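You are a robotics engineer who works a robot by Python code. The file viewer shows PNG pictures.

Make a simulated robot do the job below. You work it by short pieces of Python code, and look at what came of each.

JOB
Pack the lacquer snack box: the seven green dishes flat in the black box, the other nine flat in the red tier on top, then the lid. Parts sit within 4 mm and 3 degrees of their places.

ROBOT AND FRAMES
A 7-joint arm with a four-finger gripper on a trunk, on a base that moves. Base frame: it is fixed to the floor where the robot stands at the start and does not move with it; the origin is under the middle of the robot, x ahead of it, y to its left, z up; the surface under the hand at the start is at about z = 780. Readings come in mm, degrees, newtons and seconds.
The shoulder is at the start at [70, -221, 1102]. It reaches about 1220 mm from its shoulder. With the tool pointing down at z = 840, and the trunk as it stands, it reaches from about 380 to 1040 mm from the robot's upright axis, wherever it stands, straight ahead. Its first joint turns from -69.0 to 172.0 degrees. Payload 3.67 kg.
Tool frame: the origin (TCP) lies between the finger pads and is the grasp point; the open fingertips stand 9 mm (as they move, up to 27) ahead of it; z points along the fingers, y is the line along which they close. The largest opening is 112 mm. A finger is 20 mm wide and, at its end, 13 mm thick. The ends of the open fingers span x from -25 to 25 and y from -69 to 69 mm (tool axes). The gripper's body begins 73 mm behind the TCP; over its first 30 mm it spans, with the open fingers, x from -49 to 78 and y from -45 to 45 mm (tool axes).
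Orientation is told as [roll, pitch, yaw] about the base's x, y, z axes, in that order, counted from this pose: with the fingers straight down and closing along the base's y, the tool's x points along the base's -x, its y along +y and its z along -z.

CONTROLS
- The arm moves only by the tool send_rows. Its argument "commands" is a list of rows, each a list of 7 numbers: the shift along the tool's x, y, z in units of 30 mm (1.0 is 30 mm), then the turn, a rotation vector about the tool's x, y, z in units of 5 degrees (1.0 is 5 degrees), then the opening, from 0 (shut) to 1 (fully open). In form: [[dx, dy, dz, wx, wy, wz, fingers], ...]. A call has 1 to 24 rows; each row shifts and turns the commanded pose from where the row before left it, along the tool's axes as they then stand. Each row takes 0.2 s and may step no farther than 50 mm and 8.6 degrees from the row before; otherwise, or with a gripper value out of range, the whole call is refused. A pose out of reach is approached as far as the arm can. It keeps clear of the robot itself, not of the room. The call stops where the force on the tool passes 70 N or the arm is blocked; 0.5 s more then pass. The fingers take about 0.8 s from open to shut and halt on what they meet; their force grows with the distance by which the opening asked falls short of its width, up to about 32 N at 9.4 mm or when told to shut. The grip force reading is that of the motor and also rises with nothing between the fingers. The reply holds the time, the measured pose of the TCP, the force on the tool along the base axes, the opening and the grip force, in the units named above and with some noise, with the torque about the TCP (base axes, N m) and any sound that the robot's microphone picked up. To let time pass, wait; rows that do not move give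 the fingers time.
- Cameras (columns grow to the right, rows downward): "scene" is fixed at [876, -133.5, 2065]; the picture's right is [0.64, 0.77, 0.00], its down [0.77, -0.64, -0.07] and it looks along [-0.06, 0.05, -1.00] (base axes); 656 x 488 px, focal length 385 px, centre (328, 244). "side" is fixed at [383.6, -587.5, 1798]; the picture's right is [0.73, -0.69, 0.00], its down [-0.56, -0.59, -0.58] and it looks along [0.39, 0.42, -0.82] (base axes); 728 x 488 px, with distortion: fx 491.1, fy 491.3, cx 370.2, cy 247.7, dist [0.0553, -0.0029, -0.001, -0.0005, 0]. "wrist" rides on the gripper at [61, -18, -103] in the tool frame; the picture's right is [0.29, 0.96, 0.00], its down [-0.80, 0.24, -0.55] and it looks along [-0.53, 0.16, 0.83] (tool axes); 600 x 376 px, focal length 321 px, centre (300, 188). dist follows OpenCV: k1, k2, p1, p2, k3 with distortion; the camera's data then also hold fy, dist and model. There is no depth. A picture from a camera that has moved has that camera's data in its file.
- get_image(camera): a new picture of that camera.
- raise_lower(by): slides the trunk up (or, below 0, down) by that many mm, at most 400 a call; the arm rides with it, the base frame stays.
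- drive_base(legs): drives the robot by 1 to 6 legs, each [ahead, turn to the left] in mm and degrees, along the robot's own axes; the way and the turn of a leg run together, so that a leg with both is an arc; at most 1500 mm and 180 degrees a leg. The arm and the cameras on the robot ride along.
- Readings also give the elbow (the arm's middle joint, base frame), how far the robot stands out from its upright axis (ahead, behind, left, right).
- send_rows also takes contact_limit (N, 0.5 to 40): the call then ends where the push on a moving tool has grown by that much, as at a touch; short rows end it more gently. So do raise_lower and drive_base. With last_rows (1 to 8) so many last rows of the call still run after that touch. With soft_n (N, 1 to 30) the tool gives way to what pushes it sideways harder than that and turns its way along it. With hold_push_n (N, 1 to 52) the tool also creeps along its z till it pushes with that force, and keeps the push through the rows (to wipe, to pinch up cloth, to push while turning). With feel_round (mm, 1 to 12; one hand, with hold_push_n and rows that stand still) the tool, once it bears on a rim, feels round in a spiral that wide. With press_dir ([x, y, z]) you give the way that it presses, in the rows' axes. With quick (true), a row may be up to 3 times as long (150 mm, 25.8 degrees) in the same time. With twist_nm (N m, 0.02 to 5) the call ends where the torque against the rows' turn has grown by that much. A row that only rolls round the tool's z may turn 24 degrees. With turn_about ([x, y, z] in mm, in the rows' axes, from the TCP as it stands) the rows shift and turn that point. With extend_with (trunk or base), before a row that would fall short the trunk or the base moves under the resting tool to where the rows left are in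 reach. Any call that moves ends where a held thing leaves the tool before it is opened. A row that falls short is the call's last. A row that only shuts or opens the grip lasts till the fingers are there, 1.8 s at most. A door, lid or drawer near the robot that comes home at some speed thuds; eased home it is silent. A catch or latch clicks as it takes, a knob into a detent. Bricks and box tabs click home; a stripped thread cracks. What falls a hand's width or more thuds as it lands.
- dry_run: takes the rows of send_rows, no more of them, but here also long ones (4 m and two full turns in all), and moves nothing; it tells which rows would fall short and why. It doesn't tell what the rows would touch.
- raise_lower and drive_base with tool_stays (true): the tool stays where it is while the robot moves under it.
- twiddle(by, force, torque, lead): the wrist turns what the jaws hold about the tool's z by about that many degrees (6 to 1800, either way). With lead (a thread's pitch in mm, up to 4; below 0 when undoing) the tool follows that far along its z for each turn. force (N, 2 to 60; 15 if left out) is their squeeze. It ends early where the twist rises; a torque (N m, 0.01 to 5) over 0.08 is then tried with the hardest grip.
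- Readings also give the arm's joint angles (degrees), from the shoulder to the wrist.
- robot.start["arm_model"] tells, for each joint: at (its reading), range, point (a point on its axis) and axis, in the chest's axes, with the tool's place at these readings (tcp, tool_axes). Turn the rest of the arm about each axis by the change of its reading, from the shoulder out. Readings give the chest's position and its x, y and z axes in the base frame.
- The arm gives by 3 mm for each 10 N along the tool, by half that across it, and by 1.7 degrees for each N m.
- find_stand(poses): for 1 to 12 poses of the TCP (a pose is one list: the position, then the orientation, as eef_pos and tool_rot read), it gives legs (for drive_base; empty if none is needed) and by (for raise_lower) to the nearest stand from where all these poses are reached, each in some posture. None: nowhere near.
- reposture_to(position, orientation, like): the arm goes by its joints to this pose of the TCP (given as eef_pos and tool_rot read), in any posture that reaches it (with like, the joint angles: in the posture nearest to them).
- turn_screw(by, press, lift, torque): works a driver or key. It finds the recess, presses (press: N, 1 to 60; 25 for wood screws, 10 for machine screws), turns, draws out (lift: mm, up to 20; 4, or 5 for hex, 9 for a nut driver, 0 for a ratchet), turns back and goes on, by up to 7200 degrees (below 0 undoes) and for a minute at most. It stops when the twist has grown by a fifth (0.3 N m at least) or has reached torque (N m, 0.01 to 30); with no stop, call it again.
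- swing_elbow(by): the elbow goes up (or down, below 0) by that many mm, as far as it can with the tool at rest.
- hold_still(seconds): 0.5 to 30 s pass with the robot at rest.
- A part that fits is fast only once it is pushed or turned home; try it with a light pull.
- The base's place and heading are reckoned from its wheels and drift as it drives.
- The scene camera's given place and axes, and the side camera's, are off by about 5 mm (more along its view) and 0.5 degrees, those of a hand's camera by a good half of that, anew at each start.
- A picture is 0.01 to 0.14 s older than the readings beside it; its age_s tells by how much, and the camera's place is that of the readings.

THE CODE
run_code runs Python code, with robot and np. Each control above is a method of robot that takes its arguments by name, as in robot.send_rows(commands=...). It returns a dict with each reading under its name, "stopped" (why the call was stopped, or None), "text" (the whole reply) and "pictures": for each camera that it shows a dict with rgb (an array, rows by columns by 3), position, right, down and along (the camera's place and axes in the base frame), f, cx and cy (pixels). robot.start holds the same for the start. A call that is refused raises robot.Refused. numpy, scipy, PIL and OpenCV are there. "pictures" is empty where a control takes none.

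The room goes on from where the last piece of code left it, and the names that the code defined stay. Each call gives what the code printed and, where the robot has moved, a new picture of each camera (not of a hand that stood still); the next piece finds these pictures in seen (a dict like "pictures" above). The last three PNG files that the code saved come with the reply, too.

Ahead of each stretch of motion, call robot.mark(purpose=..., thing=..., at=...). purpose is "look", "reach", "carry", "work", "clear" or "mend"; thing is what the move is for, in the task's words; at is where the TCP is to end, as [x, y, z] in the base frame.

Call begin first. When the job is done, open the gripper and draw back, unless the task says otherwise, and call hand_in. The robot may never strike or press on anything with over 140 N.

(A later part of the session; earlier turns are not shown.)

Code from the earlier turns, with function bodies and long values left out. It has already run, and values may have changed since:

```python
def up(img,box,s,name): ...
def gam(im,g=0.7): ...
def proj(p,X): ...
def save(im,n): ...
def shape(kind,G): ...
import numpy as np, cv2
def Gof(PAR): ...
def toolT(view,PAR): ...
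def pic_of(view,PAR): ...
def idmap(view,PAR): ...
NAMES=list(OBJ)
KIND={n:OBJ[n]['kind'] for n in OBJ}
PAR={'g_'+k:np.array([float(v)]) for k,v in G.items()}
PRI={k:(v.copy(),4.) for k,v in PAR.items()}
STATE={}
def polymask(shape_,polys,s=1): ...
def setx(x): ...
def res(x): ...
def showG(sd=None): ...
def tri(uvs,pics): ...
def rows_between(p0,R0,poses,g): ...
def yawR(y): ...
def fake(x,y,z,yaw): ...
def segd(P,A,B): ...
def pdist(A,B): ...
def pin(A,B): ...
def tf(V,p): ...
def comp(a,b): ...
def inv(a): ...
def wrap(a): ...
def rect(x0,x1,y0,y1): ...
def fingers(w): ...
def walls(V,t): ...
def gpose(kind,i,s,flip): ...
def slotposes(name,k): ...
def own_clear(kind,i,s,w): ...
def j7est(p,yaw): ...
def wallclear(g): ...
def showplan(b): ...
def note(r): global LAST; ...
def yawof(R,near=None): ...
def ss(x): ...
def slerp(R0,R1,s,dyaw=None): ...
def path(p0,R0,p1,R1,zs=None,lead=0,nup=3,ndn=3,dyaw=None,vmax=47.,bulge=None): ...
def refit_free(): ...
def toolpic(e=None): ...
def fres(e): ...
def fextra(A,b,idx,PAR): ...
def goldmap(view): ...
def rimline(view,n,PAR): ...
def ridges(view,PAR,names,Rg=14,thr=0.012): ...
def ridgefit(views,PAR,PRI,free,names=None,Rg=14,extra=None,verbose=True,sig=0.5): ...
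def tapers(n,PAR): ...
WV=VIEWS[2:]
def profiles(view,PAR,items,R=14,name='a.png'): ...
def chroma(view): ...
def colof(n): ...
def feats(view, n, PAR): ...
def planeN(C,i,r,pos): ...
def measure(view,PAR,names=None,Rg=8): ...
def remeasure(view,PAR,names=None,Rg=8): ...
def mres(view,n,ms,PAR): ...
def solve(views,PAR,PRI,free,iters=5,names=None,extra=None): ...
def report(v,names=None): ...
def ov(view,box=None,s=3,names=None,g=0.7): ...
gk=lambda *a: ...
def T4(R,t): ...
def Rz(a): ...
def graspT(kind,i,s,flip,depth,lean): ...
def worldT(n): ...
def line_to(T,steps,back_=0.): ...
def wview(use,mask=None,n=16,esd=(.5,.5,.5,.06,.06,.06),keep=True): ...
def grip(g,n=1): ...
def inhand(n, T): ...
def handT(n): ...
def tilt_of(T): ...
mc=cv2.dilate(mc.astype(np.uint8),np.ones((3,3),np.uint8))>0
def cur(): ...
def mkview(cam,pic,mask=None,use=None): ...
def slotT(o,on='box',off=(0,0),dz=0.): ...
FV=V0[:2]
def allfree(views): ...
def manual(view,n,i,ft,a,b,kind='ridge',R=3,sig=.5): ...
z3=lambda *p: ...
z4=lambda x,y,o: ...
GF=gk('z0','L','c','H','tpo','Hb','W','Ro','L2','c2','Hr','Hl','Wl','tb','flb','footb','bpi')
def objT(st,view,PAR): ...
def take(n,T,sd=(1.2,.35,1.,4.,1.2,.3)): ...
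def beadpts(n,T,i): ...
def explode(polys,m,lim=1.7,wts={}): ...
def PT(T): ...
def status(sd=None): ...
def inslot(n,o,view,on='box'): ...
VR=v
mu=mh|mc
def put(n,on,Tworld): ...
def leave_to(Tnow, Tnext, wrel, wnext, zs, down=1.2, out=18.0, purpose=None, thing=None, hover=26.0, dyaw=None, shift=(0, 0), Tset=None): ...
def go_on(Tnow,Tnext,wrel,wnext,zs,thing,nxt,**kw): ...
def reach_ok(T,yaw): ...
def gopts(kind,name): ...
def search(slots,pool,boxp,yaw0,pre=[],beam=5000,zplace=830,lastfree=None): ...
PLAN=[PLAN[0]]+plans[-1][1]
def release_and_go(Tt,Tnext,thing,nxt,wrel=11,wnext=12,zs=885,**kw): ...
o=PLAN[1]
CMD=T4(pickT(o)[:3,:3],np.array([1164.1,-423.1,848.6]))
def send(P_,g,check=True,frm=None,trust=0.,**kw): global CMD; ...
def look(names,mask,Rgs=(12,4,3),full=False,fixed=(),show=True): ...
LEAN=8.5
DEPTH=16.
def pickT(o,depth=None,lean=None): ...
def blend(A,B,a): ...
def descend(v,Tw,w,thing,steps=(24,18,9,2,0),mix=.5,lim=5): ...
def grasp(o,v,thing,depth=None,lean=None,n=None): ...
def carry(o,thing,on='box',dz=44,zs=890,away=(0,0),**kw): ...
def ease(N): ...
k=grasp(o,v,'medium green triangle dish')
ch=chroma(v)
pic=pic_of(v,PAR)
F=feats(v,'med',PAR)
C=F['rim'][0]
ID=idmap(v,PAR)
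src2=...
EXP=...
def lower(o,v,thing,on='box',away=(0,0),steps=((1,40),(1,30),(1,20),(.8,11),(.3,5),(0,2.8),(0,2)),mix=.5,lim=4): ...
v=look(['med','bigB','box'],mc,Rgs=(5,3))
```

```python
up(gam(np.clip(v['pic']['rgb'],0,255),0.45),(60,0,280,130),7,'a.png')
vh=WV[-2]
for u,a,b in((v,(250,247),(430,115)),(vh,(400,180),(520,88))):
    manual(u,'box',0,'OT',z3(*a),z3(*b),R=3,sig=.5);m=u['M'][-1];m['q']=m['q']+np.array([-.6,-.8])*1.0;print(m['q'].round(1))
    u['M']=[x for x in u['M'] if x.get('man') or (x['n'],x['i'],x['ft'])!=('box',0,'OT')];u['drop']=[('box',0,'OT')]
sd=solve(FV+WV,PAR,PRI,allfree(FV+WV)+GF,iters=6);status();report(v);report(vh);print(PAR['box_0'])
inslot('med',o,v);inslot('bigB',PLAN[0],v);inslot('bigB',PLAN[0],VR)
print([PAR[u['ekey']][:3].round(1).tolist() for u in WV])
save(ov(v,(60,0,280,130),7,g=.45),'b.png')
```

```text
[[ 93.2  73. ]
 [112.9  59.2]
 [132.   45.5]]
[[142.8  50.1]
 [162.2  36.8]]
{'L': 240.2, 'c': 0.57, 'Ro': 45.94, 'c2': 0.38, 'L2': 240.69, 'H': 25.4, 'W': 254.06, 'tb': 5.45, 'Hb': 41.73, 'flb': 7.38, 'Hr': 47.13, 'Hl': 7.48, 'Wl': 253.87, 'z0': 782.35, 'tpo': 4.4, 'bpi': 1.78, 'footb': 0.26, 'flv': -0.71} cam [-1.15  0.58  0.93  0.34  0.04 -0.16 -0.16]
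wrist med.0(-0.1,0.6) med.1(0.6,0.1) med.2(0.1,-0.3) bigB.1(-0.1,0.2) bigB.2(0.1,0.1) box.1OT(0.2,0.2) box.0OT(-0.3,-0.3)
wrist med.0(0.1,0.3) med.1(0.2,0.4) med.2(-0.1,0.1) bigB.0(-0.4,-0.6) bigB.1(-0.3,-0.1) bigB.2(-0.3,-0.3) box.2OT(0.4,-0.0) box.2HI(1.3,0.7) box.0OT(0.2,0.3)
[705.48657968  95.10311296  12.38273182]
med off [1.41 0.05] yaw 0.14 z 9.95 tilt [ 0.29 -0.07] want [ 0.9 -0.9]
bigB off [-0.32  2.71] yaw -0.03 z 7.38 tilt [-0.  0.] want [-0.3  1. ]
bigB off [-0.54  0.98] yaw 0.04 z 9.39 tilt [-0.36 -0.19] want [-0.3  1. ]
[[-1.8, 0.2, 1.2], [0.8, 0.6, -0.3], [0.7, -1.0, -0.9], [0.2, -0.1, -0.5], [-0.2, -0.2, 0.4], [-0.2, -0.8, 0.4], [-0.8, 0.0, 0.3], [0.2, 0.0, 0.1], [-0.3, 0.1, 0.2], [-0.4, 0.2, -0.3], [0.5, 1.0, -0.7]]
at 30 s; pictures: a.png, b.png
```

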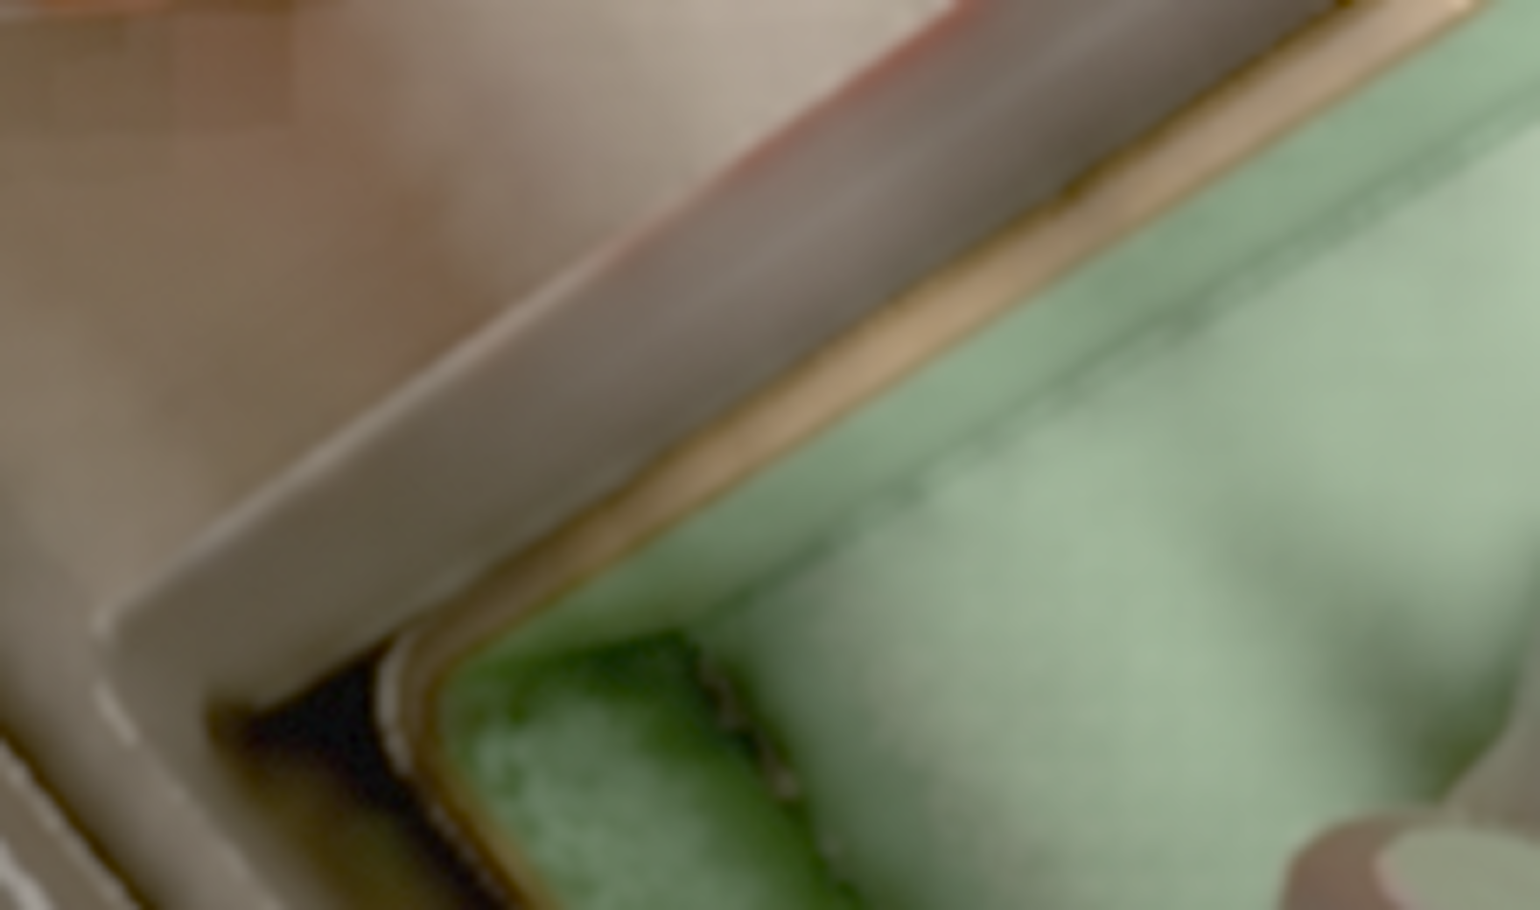

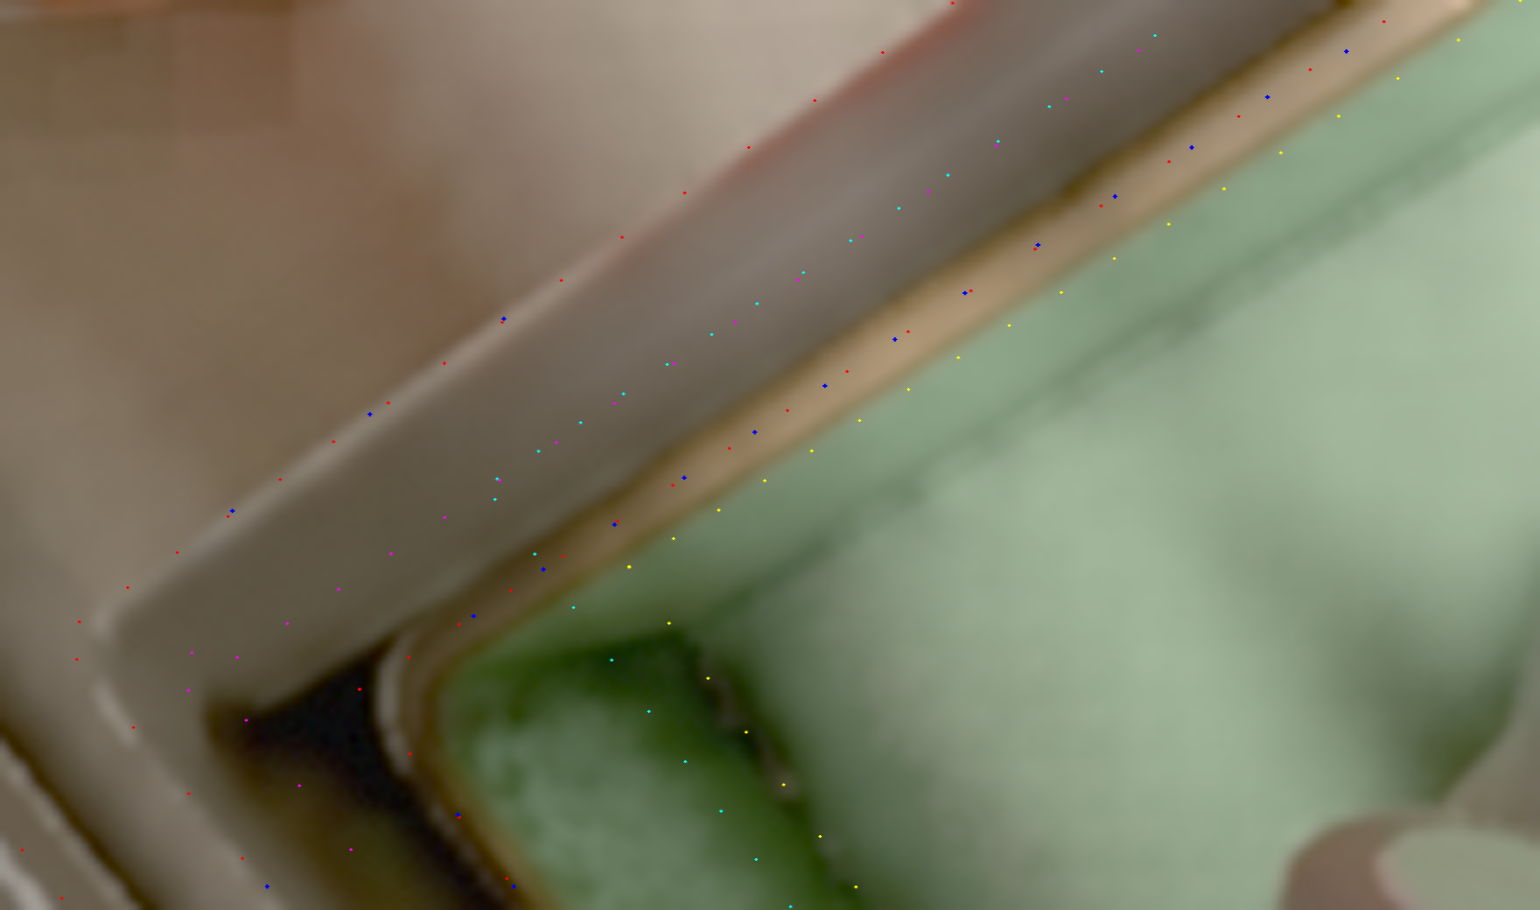

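```python
PRI['g_flb']=(np.array([8.7]),.8)
sd=solve(FV+WV,PAR,PRI,allfree(FV+WV)+GF,iters=6);status()
inslot('med',o,v);inslot('bigB',PLAN[0],v)
def release_and_go(o,v,Tnext,thing,nxt,on='box',wrel=11,wnext=11,zs=885,press=.5,corr=.7,down=None,**kw):
    Tt=T4(*toolT(v,PAR));n=o['dish'];Tn=Tt@handT(n);Ts=slotT(o,on,off=EXP[o['slot']])
    sh=(Ts[:2,3]-Tn[:2,3])*corr;sh=sh if np.linalg.norm(sh)>.35 else sh*0
    dn=Tn[2,3]-Ts[2,3]+press if down is None else down
    Tn[:2,3]+=sh;put(n,on,Tn);print('shift',sh.round(2),'down',round(dn,2))
    p,R=PT(CMD);p=p+[*sh,-dn];P_=[(p,R),(p,R),(p-R[:,2]*(DEPTH+4),R)];g=[0,wrel/112,wrel/112]
    Q=path(*P_[-1],Tnext[:3,3]-Tnext[:3,2]*kw.pop('hover',30),Tnext[:3,:3],zs=zs,lead=1,nup=2,**kw)
    gq=[(wrel+(wnext-wrel)*ss((i-1)/max(len(Q)*.5,1)))/112 for i in range(len(Q))]
    t=robot.dry_run(commands=rows_between(*PT(CMD),(P_+Q)[1:] if len(Q)<23 else (P_+Q)[1::2],0))['text']
    if 'every row is in reach' not in t: print('DRY:',t);STATE[n]=v['state'][n];raise RuntimeError('reach')
    robot.mark(purpose='clear',thing=thing,at=P_[-1][0].round(1).tolist())
    r=send(P_,g,check=False)
    if r['stopped']: return r
    robot.mark(purpose='reach',thing=nxt,at=Tnext[:3,3].round(1).tolist());print('rows',len(Q))
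    return send(Q,gq)
o2=PLAN[2];G=Gof(PAR);V=shape('small',G);o2['s']=np.linalg.norm(V[1]-V[2])/2-2.8;print(o2['s'])
r=release_and_go(o,v,pickT(o2,depth=15),'medium green triangle dish','small green triangle dish',hover=26,wnext=11)
o=o2;v=look(['sm1','sm2','par'],mu,full=True);save(ov(v,g=.55),'a.png')
print((np.linalg.inv(T4(*toolT(v,PAR)))@pickT(o,depth=15))[:3].round(3))
```

```text
{'L': 239.3, 'c': 0.46, 'Ro': 45.92, 'c2': 0.37, 'L2': 240.64, 'H': 25.38, 'W': 254.58, 'tb': 5.48, 'Hb': 41.71, 'flb': 9.22, 'Hr': 46.59, 'Hl': 7.49, 'Wl': 253.88, 'z0': 782.23, 'tpo': 4.39, 'bpi': 1.94, 'footb': 0.29, 'flv': -2.32} cam [-1.14  0.55  0.99  0.32  0.03 -0.17 -0.12]
med off [ 1.62 -0.42] yaw 0.12 z 10.39 tilt [ 0.31 -0.04] want [ 0.9 -0.9]
bigB off [-0.16  1.46] yaw 0.04 z 9.22 tilt [-0.  0.] want [-0.3  1. ]
38.72217163351916
shift [-0.42 -0.43] down 1.67
t 31.1 stop None eef [775.4, 49.4, 847.3] [-7.9, -0.4, 57.4] | via cam [775.6  49.1 847.5] [-7.84 -0.42 57.27] | F [0.2, -0.4, 0.3] T [0.01, -0.03, 0.01] w 11.0 g 0.1 J [134.2, 19.0, 32.0, 123.9, -75.1, -43.0, 33.7]
   err [-0.5  1.   0.6] [ 0.13  0.01 -0.23] elbow uv [ 609. -387.] 1428.9
rows 15
t 34.6 stop None eef [947.4, 526.2, 845.1] [8.5, 0.0, 67.6] | via cam [948.1 526.1 845. ] [ 8.43  0.11 67.52] | F [0.6, 0.6, -0.7] T [-0.01, -0.01, -0.01] w 11.0 g 0.0 J [95.4, -22.1, 55.6, 25.1, -46.2, -82.1, -13.4]
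   err [-1.6  0.2  0. ] [-0.13 -0.02 -0.19] elbow uv [696. -11.] 1126.9
{'L': 239.55, 'c': 0.54, 'Ro': 45.91, 'c2': 0.37, 'L2': 240.63, 'H': 25.19, 'W': 254.33, 'tb': 5.48, 'Hb': 41.48, 'flb': 9.2, 'Hr': 46.67, 'Hl': 7.47, 'Wl': 253.86, 'z0': 782.37, 'tpo': 4.06, 'bpi': 1.94, 'footb': 0.08, 'flv': -2.51} cam [-1.19  0.55  1.25  0.31  0.01 -0.16 -0.13]
wrist sm1.0(0.5,0.5) sm1.1(0.6,0.0) par.2(-0.2,1.2) par.2OB(-1.8,-1.5) par.3(0.7,-0.2)
e [ 0.06  0.26 -0.19 -0.   -0.   -0.02] {'sm1': ([910.56, 514.9, -67.3], [0.42, 0.49, 0.22]), 'sm2': ([1005.98, 383.65, 109.92], [0.6, 0.67, 0.94]), 'par': ([842.14, 449.82, -73.65], [0.38, 0.41, 0.17])}
[[ 1.0000e+00  4.0000e-03 -1.0000e-03 -2.5300e-01]
 [-4.0000e-03  1.0000e+00  1.0000e-03 -1.6480e+00]
 [ 1.0000e-03 -1.0000e-03  1.0000e+00  2.5648e+01]]
at 35 s; pictures: scene, wrist, side, a.png
```

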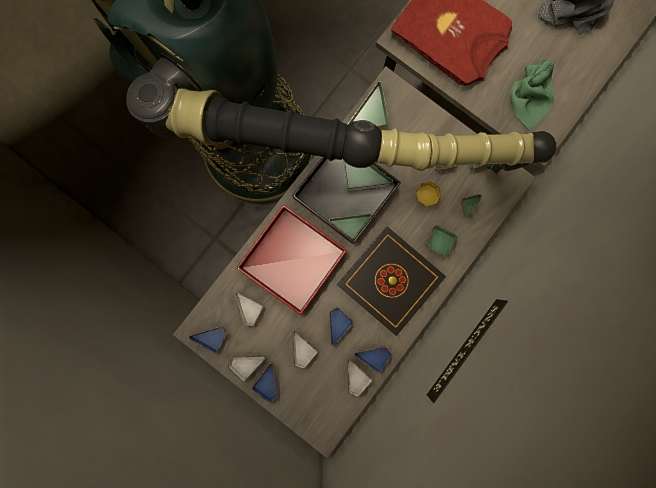

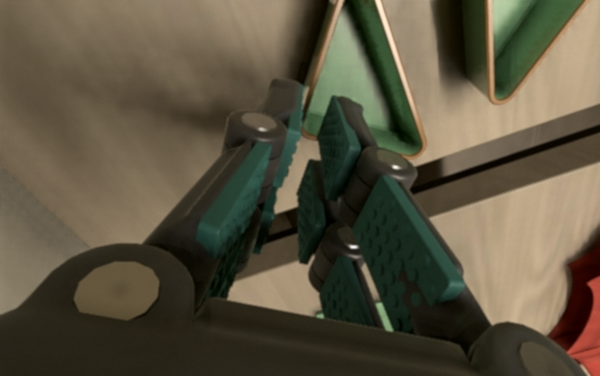

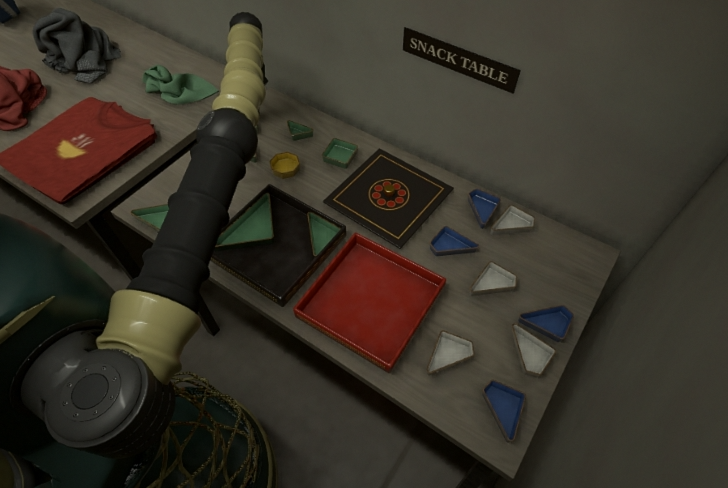

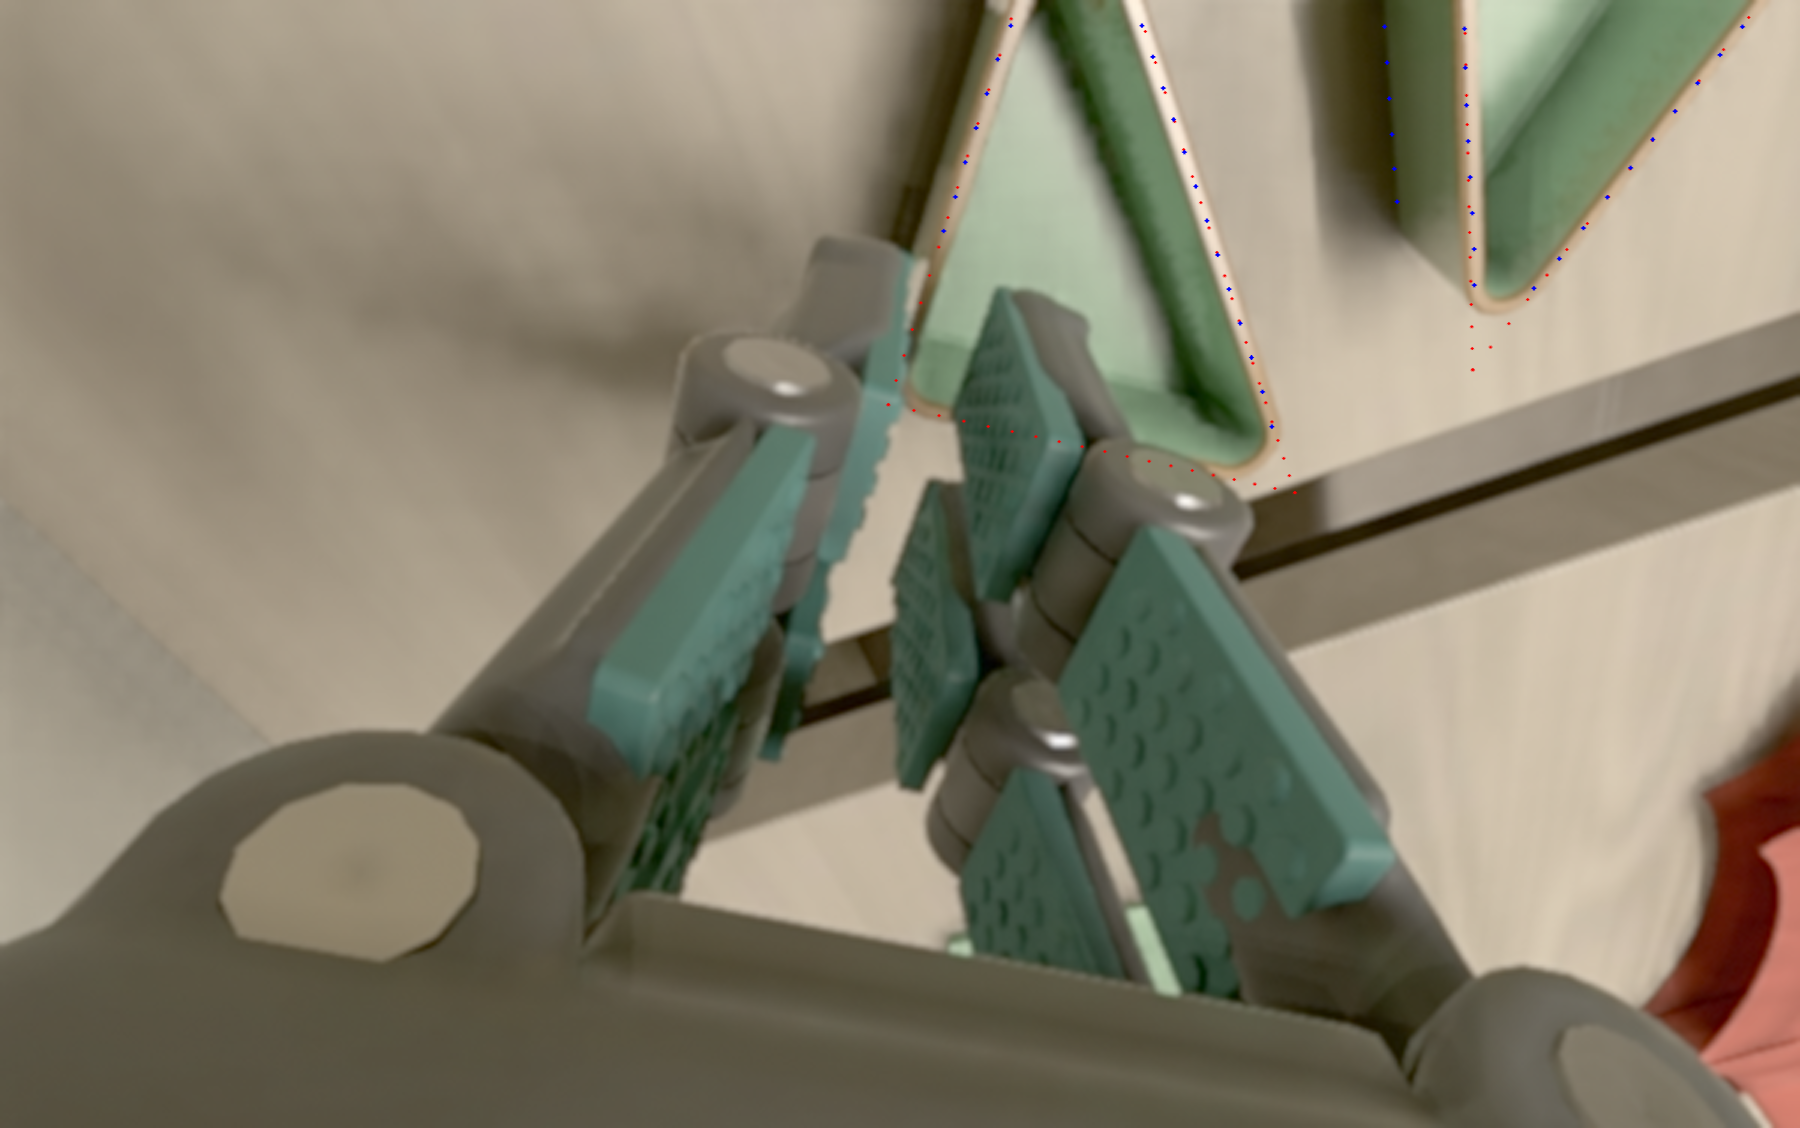

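```python
r=descend(v,pickT(o,depth=15),11,'small green triangle dish',steps=(21,16,11,6,2,0),mix=.7,lim=4)
v=look(['sm1','par'],mu,Rgs=(6,3));print((np.linalg.inv(T4(*toolT(v,PAR)))@pickT(o,depth=15))[:3].round(3));save(ov(v,(200,0,500,250),5,g=.55),'a.png')
```

```text
t 36.2 stop None eef [947.4, 527.8, 819.7] [8.4, 0.0, 67.5] | via cam [946.2 528.1 819.4] [ 8.3   0.17 67.48] | F [0.7, 0.4, 0.1] T [0.01, -0.01, 0.0] w 11.0 g 0.0 J [93.6, -22.7, 54.5, 24.2, -46.4, -81.0, -13.9]
   err [-0.2  0.8  0.2] [-0.33 -0.14 -0.36] elbow uv [694.  -9.] 1108.6
wrist sm1.0(0.8,1.1) sm1.1(0.6,0.1) sm1.1OB(-1.2,-0.5) sm1.2(1.4) par.2(-0.4,0.6) par.2OB(-2.1,-2.1) par.3(0.6,-0.2)
e [ 0.83 -1.01  0.61  0.    0.01 -0.01] {'sm1': ([910.54, 514.98, -67.18], [0.07, 0.14, 0.15]), 'par': ([842.14, 449.82, -73.58], [0.06, 0.14, 0.09])}
[[ 1.     0.006 -0.002  0.08 ]
 [-0.006  1.     0.003  1.676]
 [ 0.002 -0.003  1.     1.152]]
at 36 s; pictures: scene, wrist, side, a.png
```

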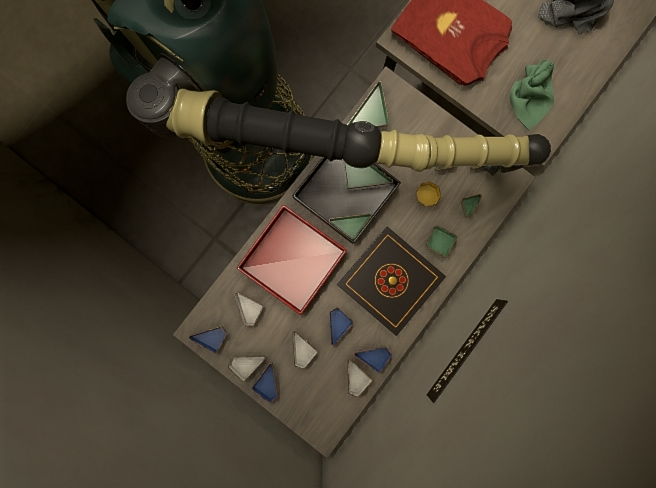

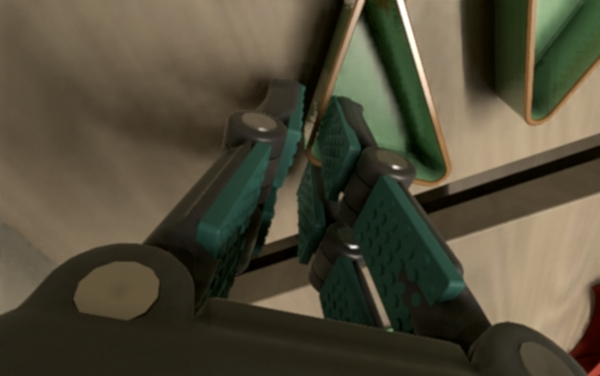

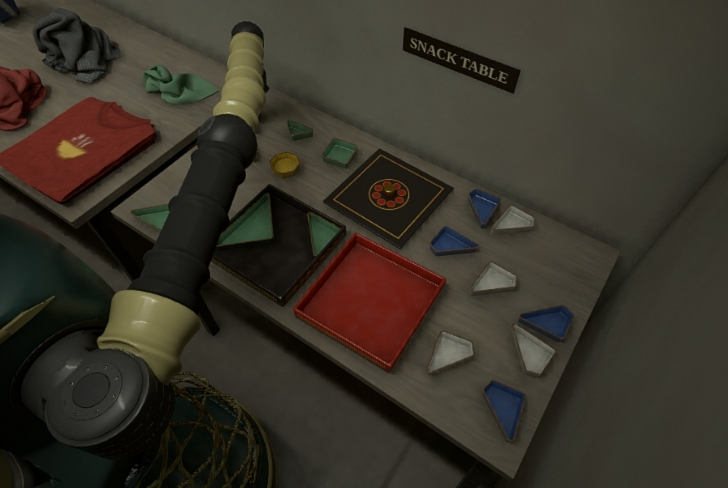

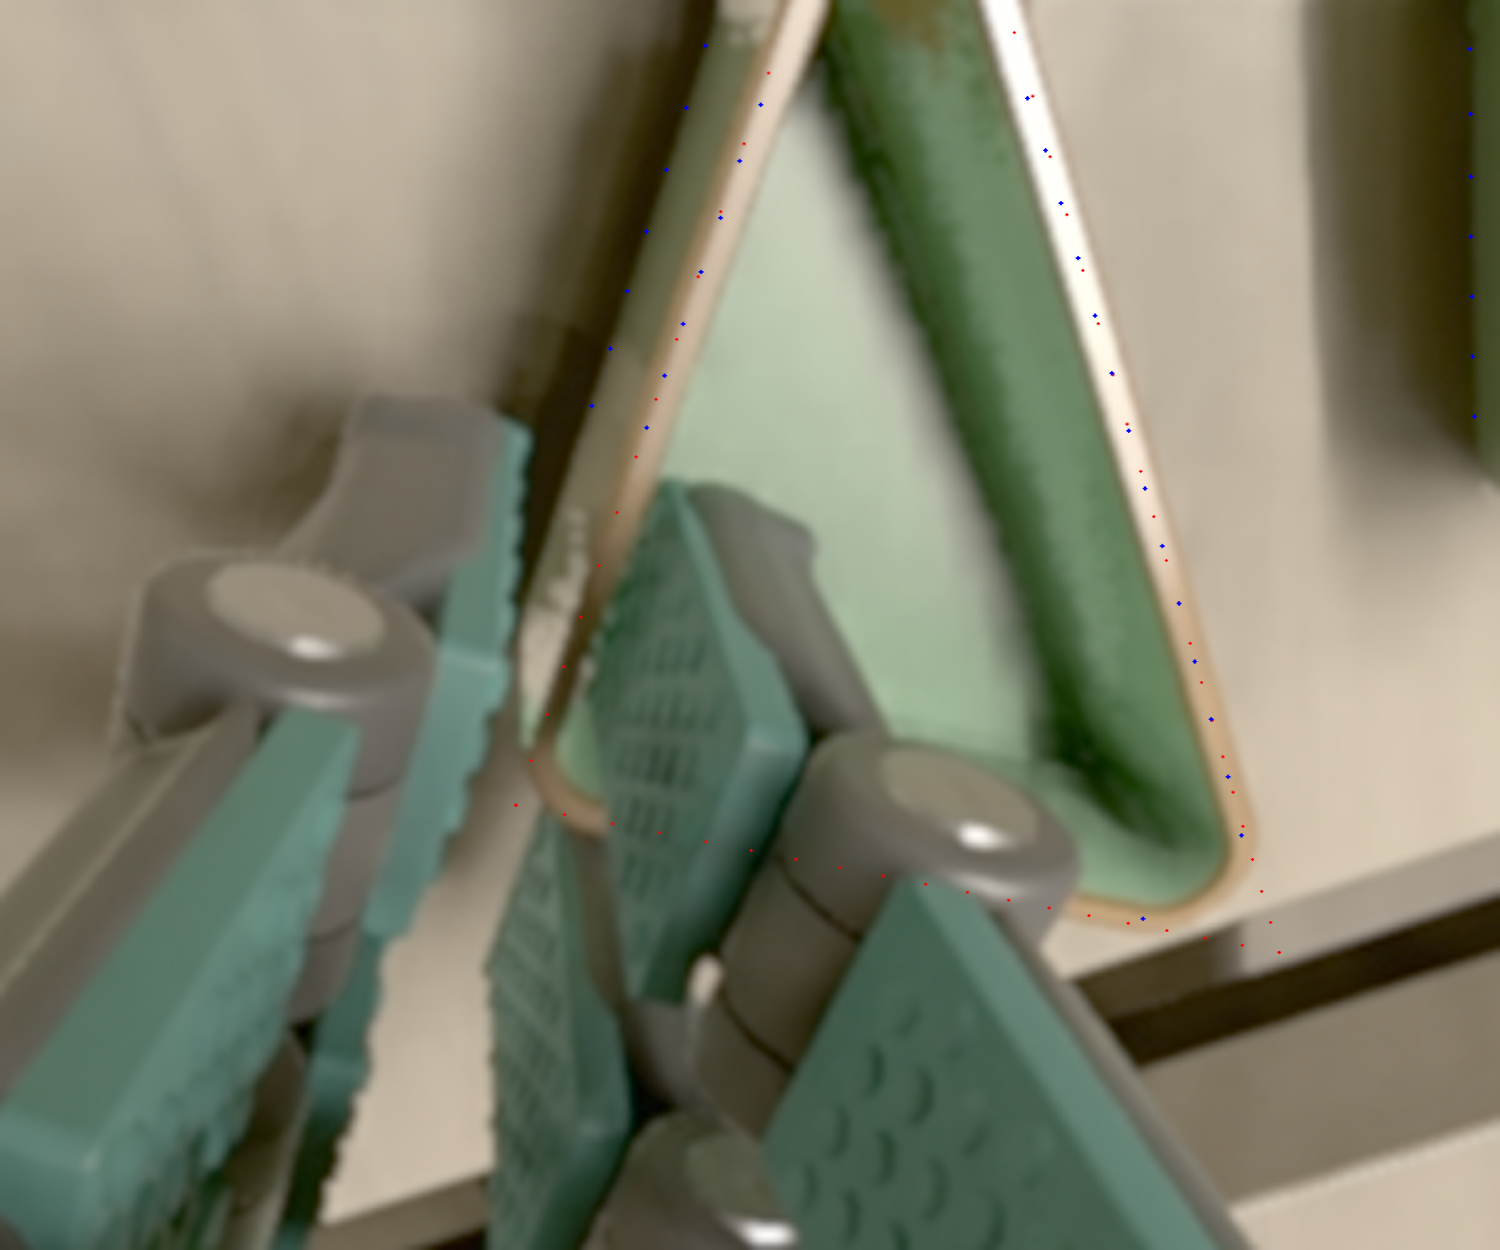

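```python
k=grasp(o,v,'small green triangle dish',depth=15)
if k:
    PRI[k]=(np.zeros(6),np.array([.8,.4,.8,2.5,1.5,.8]))
    r=carry(o,'small green triangle dish',away=(.3,1.5),dz=42,zs=888)
    v=look(['sm1','med','bigB','box'],mc,Rgs=(7,3),full=True);inslot('sm1',o,v);inslot('med',PLAN[1],v);save(ov(v,g=.55),'a.png')
```

```text
t 36.7 stop None eef [948.5, 528.4, 820.2] [8.8, 0.0, 67.4] | via cam [947.5 526.7 820.6] [8.900e+00 6.000e-02 6.742e+01] | F [0.3, 0.4, 1.2] T [-0.04, 0.02, -0.01] w 3.1 g 29.1 J [93.4, -22.7, 54.7, 23.9, -46.1, -81.1, -14.1]
   > mean force: [-0.3, -0.09, 0.1]
rows 18
t 40.8 stop None eef [662.7, 22.1, 871.1] [8.4, 0.2, 147.4] | via cam [661.2  22.6 872.6] [  8.41   0.18 147.31] | F [-0.3, 0.2, -0.2] T [0.02, 0.02, 0.04] w 3.1 g 28.4 J [122.9, 35.5, 52.3, 133.1, -74.7, -66.9, -51.0]
   err [ 0.1 -0.3  0.3] [-0.02 -0.2  -0.05] elbow uv [ 608. -515.] 1324.9
{'L': 240.6, 'c': 0.74, 'Ro': 45.86, 'c2': 0.34, 'L2': 240.5, 'H': 24.88, 'W': 254.5, 'tb': 5.51, 'Hb': 41.21, 'flb': 9.22, 'Hr': 46.34, 'Hl': 7.47, 'Wl': 253.86, 'z0': 782.17, 'tpo': 3.52, 'bpi': 1.94, 'footb': -0.19, 'flv': -2.8} cam [-1.32  0.54  1.59  0.3   0.03 -0.21 -0.09]
wrist sm1.0(0.7,0.1) sm1.1(-2.3,0.4) sm1.2(-0.2,0.1) bigB.0(-0.0,0.0) bigB.1(0.1,0.2) bigB.2(-0.1,0.1) box.2OT(-0.1,-0.5) box.2HI(0.2,0.4)
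e [-0.68 -0.29 -0.26 -0.01  0.    0.01] {'sm1': ([0.02, -0.68, -0.08, -0.43, -0.46, -0.17], [0.33, 0.21, 0.74, 0.68, 1.39, 0.25]), 'bigB': ([687.96, 174.61, -167.48], [0.37, 0.43, 0.17]), 'box': ([705.44, 95.35, 12.42], [0.33, 0.33, 0.11])}
sm1 off [-0.54  0.98] yaw -0.0 z 51.41 tilt [-0.04  0.46] want [-0.7 -0.9]
med off [ 0.49 -0.54] yaw 0.09 z 9.22 tilt [-0.  0.] want [ 0.9 -0.9]
at 41 s; pictures: scene, wrist, side, a.png
```

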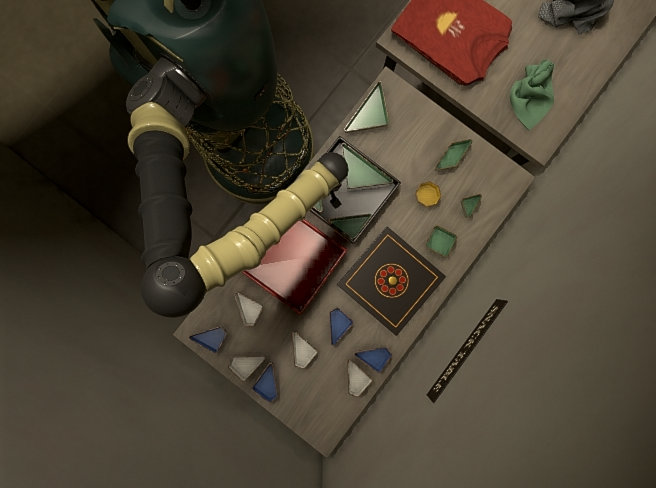

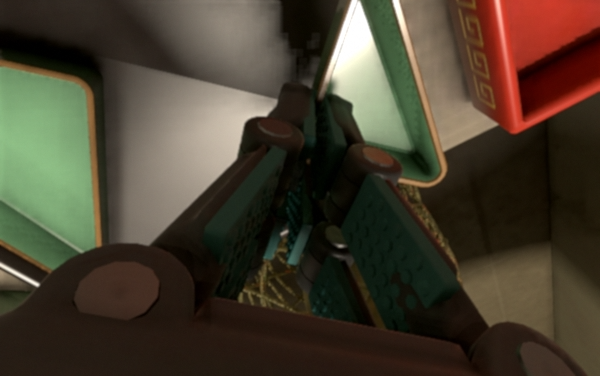

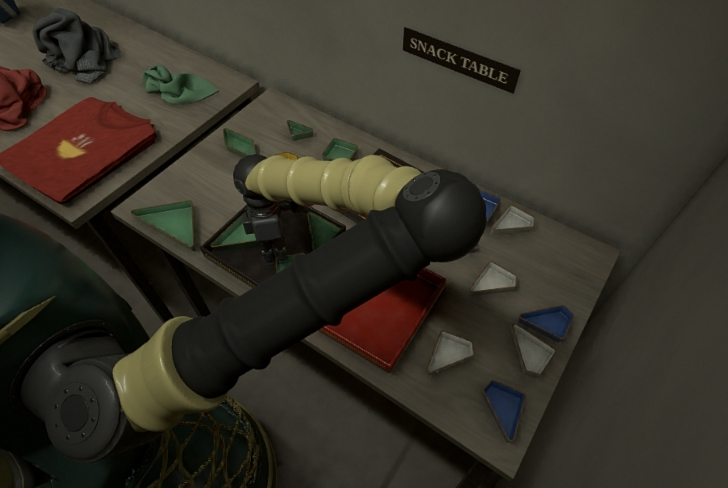

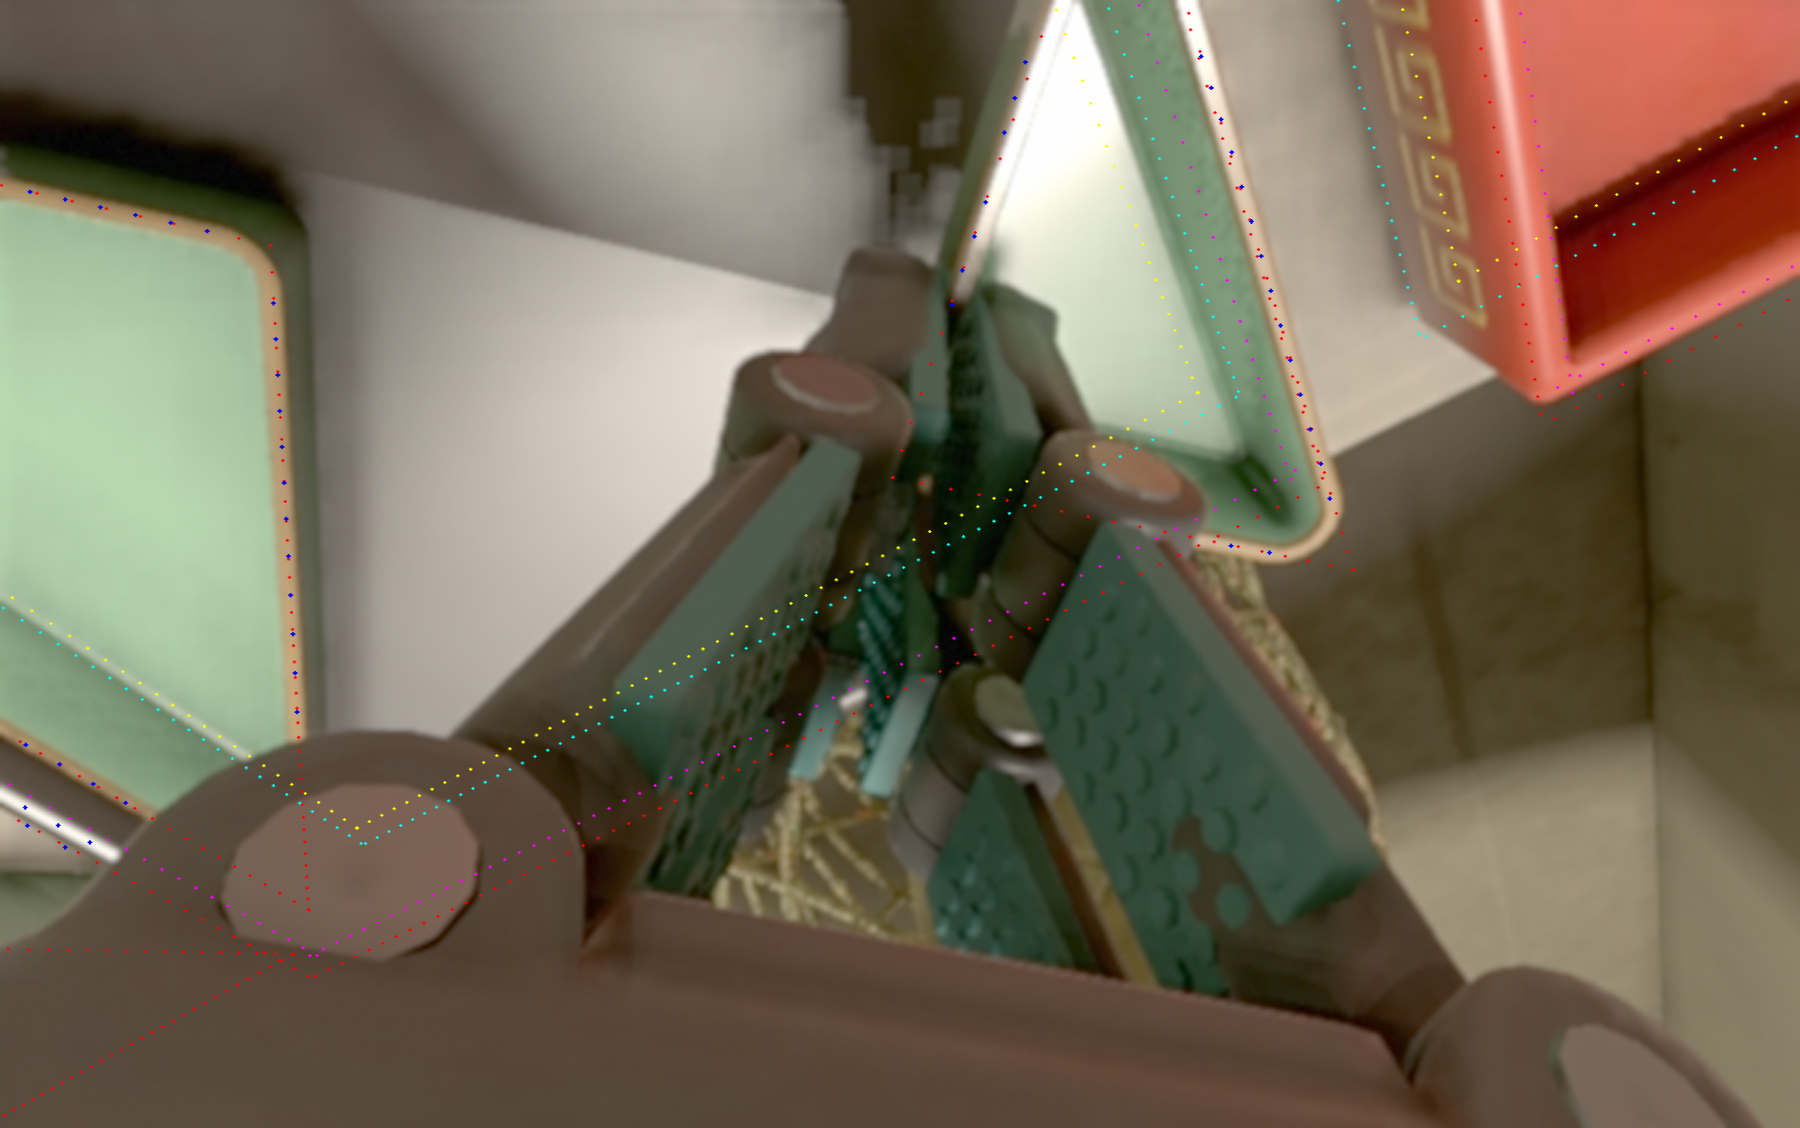

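```python
v['drop']=[('sm1',1,'rim')];remeasure(v,PAR,['sm1'],Rg=3);solve(FV+WV,PAR,PRI,[k,v['ekey']],iters=4,names=['sm1','bigB','box']);print(PAR[k].round(2));inslot('sm1',o,v)
r=lower(o,v,'small green triangle dish',away=(.3,1.5),steps=((1,38),(1,29),(1,20),(.8,11),(.3,5),(0,2.5),(0,1.5)))
take('sm1',handT('sm1'),sd=(.3,.2,.4,.7,.5,.3))
v=wview(['sm1','bigB','box'],mc,esd=(.6,.6,.6,.06,.06,.06));v['drop']=[('sm1',1,'rim')]
for Rg in(5,3):
    remeasure(v,PAR,Rg=Rg);solve(FV+WV,PAR,PRI,[v['ekey'],STATE['sm1'][0],'box_0',STATE['bigB'][0]],iters=4,names=v['use'])
report(v);print(PAR[v['ekey']].round(2));inslot('sm1',o,v);save(ov(v,g=.55),'a.png')
```

```text
[-0.43 -0.09  0.06  0.38 -0.28 -0.1 ]
sm1 off [-1.08  1.02] yaw -0.04 z 51.09 tilt [ 0.4  -0.25] want [-0.7 -0.9]
t 43.2 stop None eef [660.9, 20.9, 830.8] [8.8, 0.1, 147.3] | via cam [660.4  21.1 831.8] [  8.94   0.19 147.37] | F [-0.5, 0.2, -0.9] T [0.0, 0.02, 0.02] w 3.1 g 28.8 J [120.1, 33.9, 49.4, 132.6, -78.6, -64.0, -49.4]
   err [-1.7  0.1  0.3] [-0.02  0.02 -0.02] elbow uv [ 630. -502.] 1309.1
wrist sm1.0(0.1,0.0) sm1.2(0.1,0.0) bigB.1(-0.2,0.2) bigB.2(0.1) box.0OT(0.3,0.3) box.0HI(-2.0,-1.8) box.3HI(0.5,0.5)
[ 0.05 -0.26 -0.37 -0.01  0.01 -0.03]
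sm1 off [-2.05 -0.18] yaw 0.15 z 10.22 tilt [ 0.38 -0.04] want [-0.7 -0.9]
at 43 s; pictures: scene, wrist, side, a.png
```

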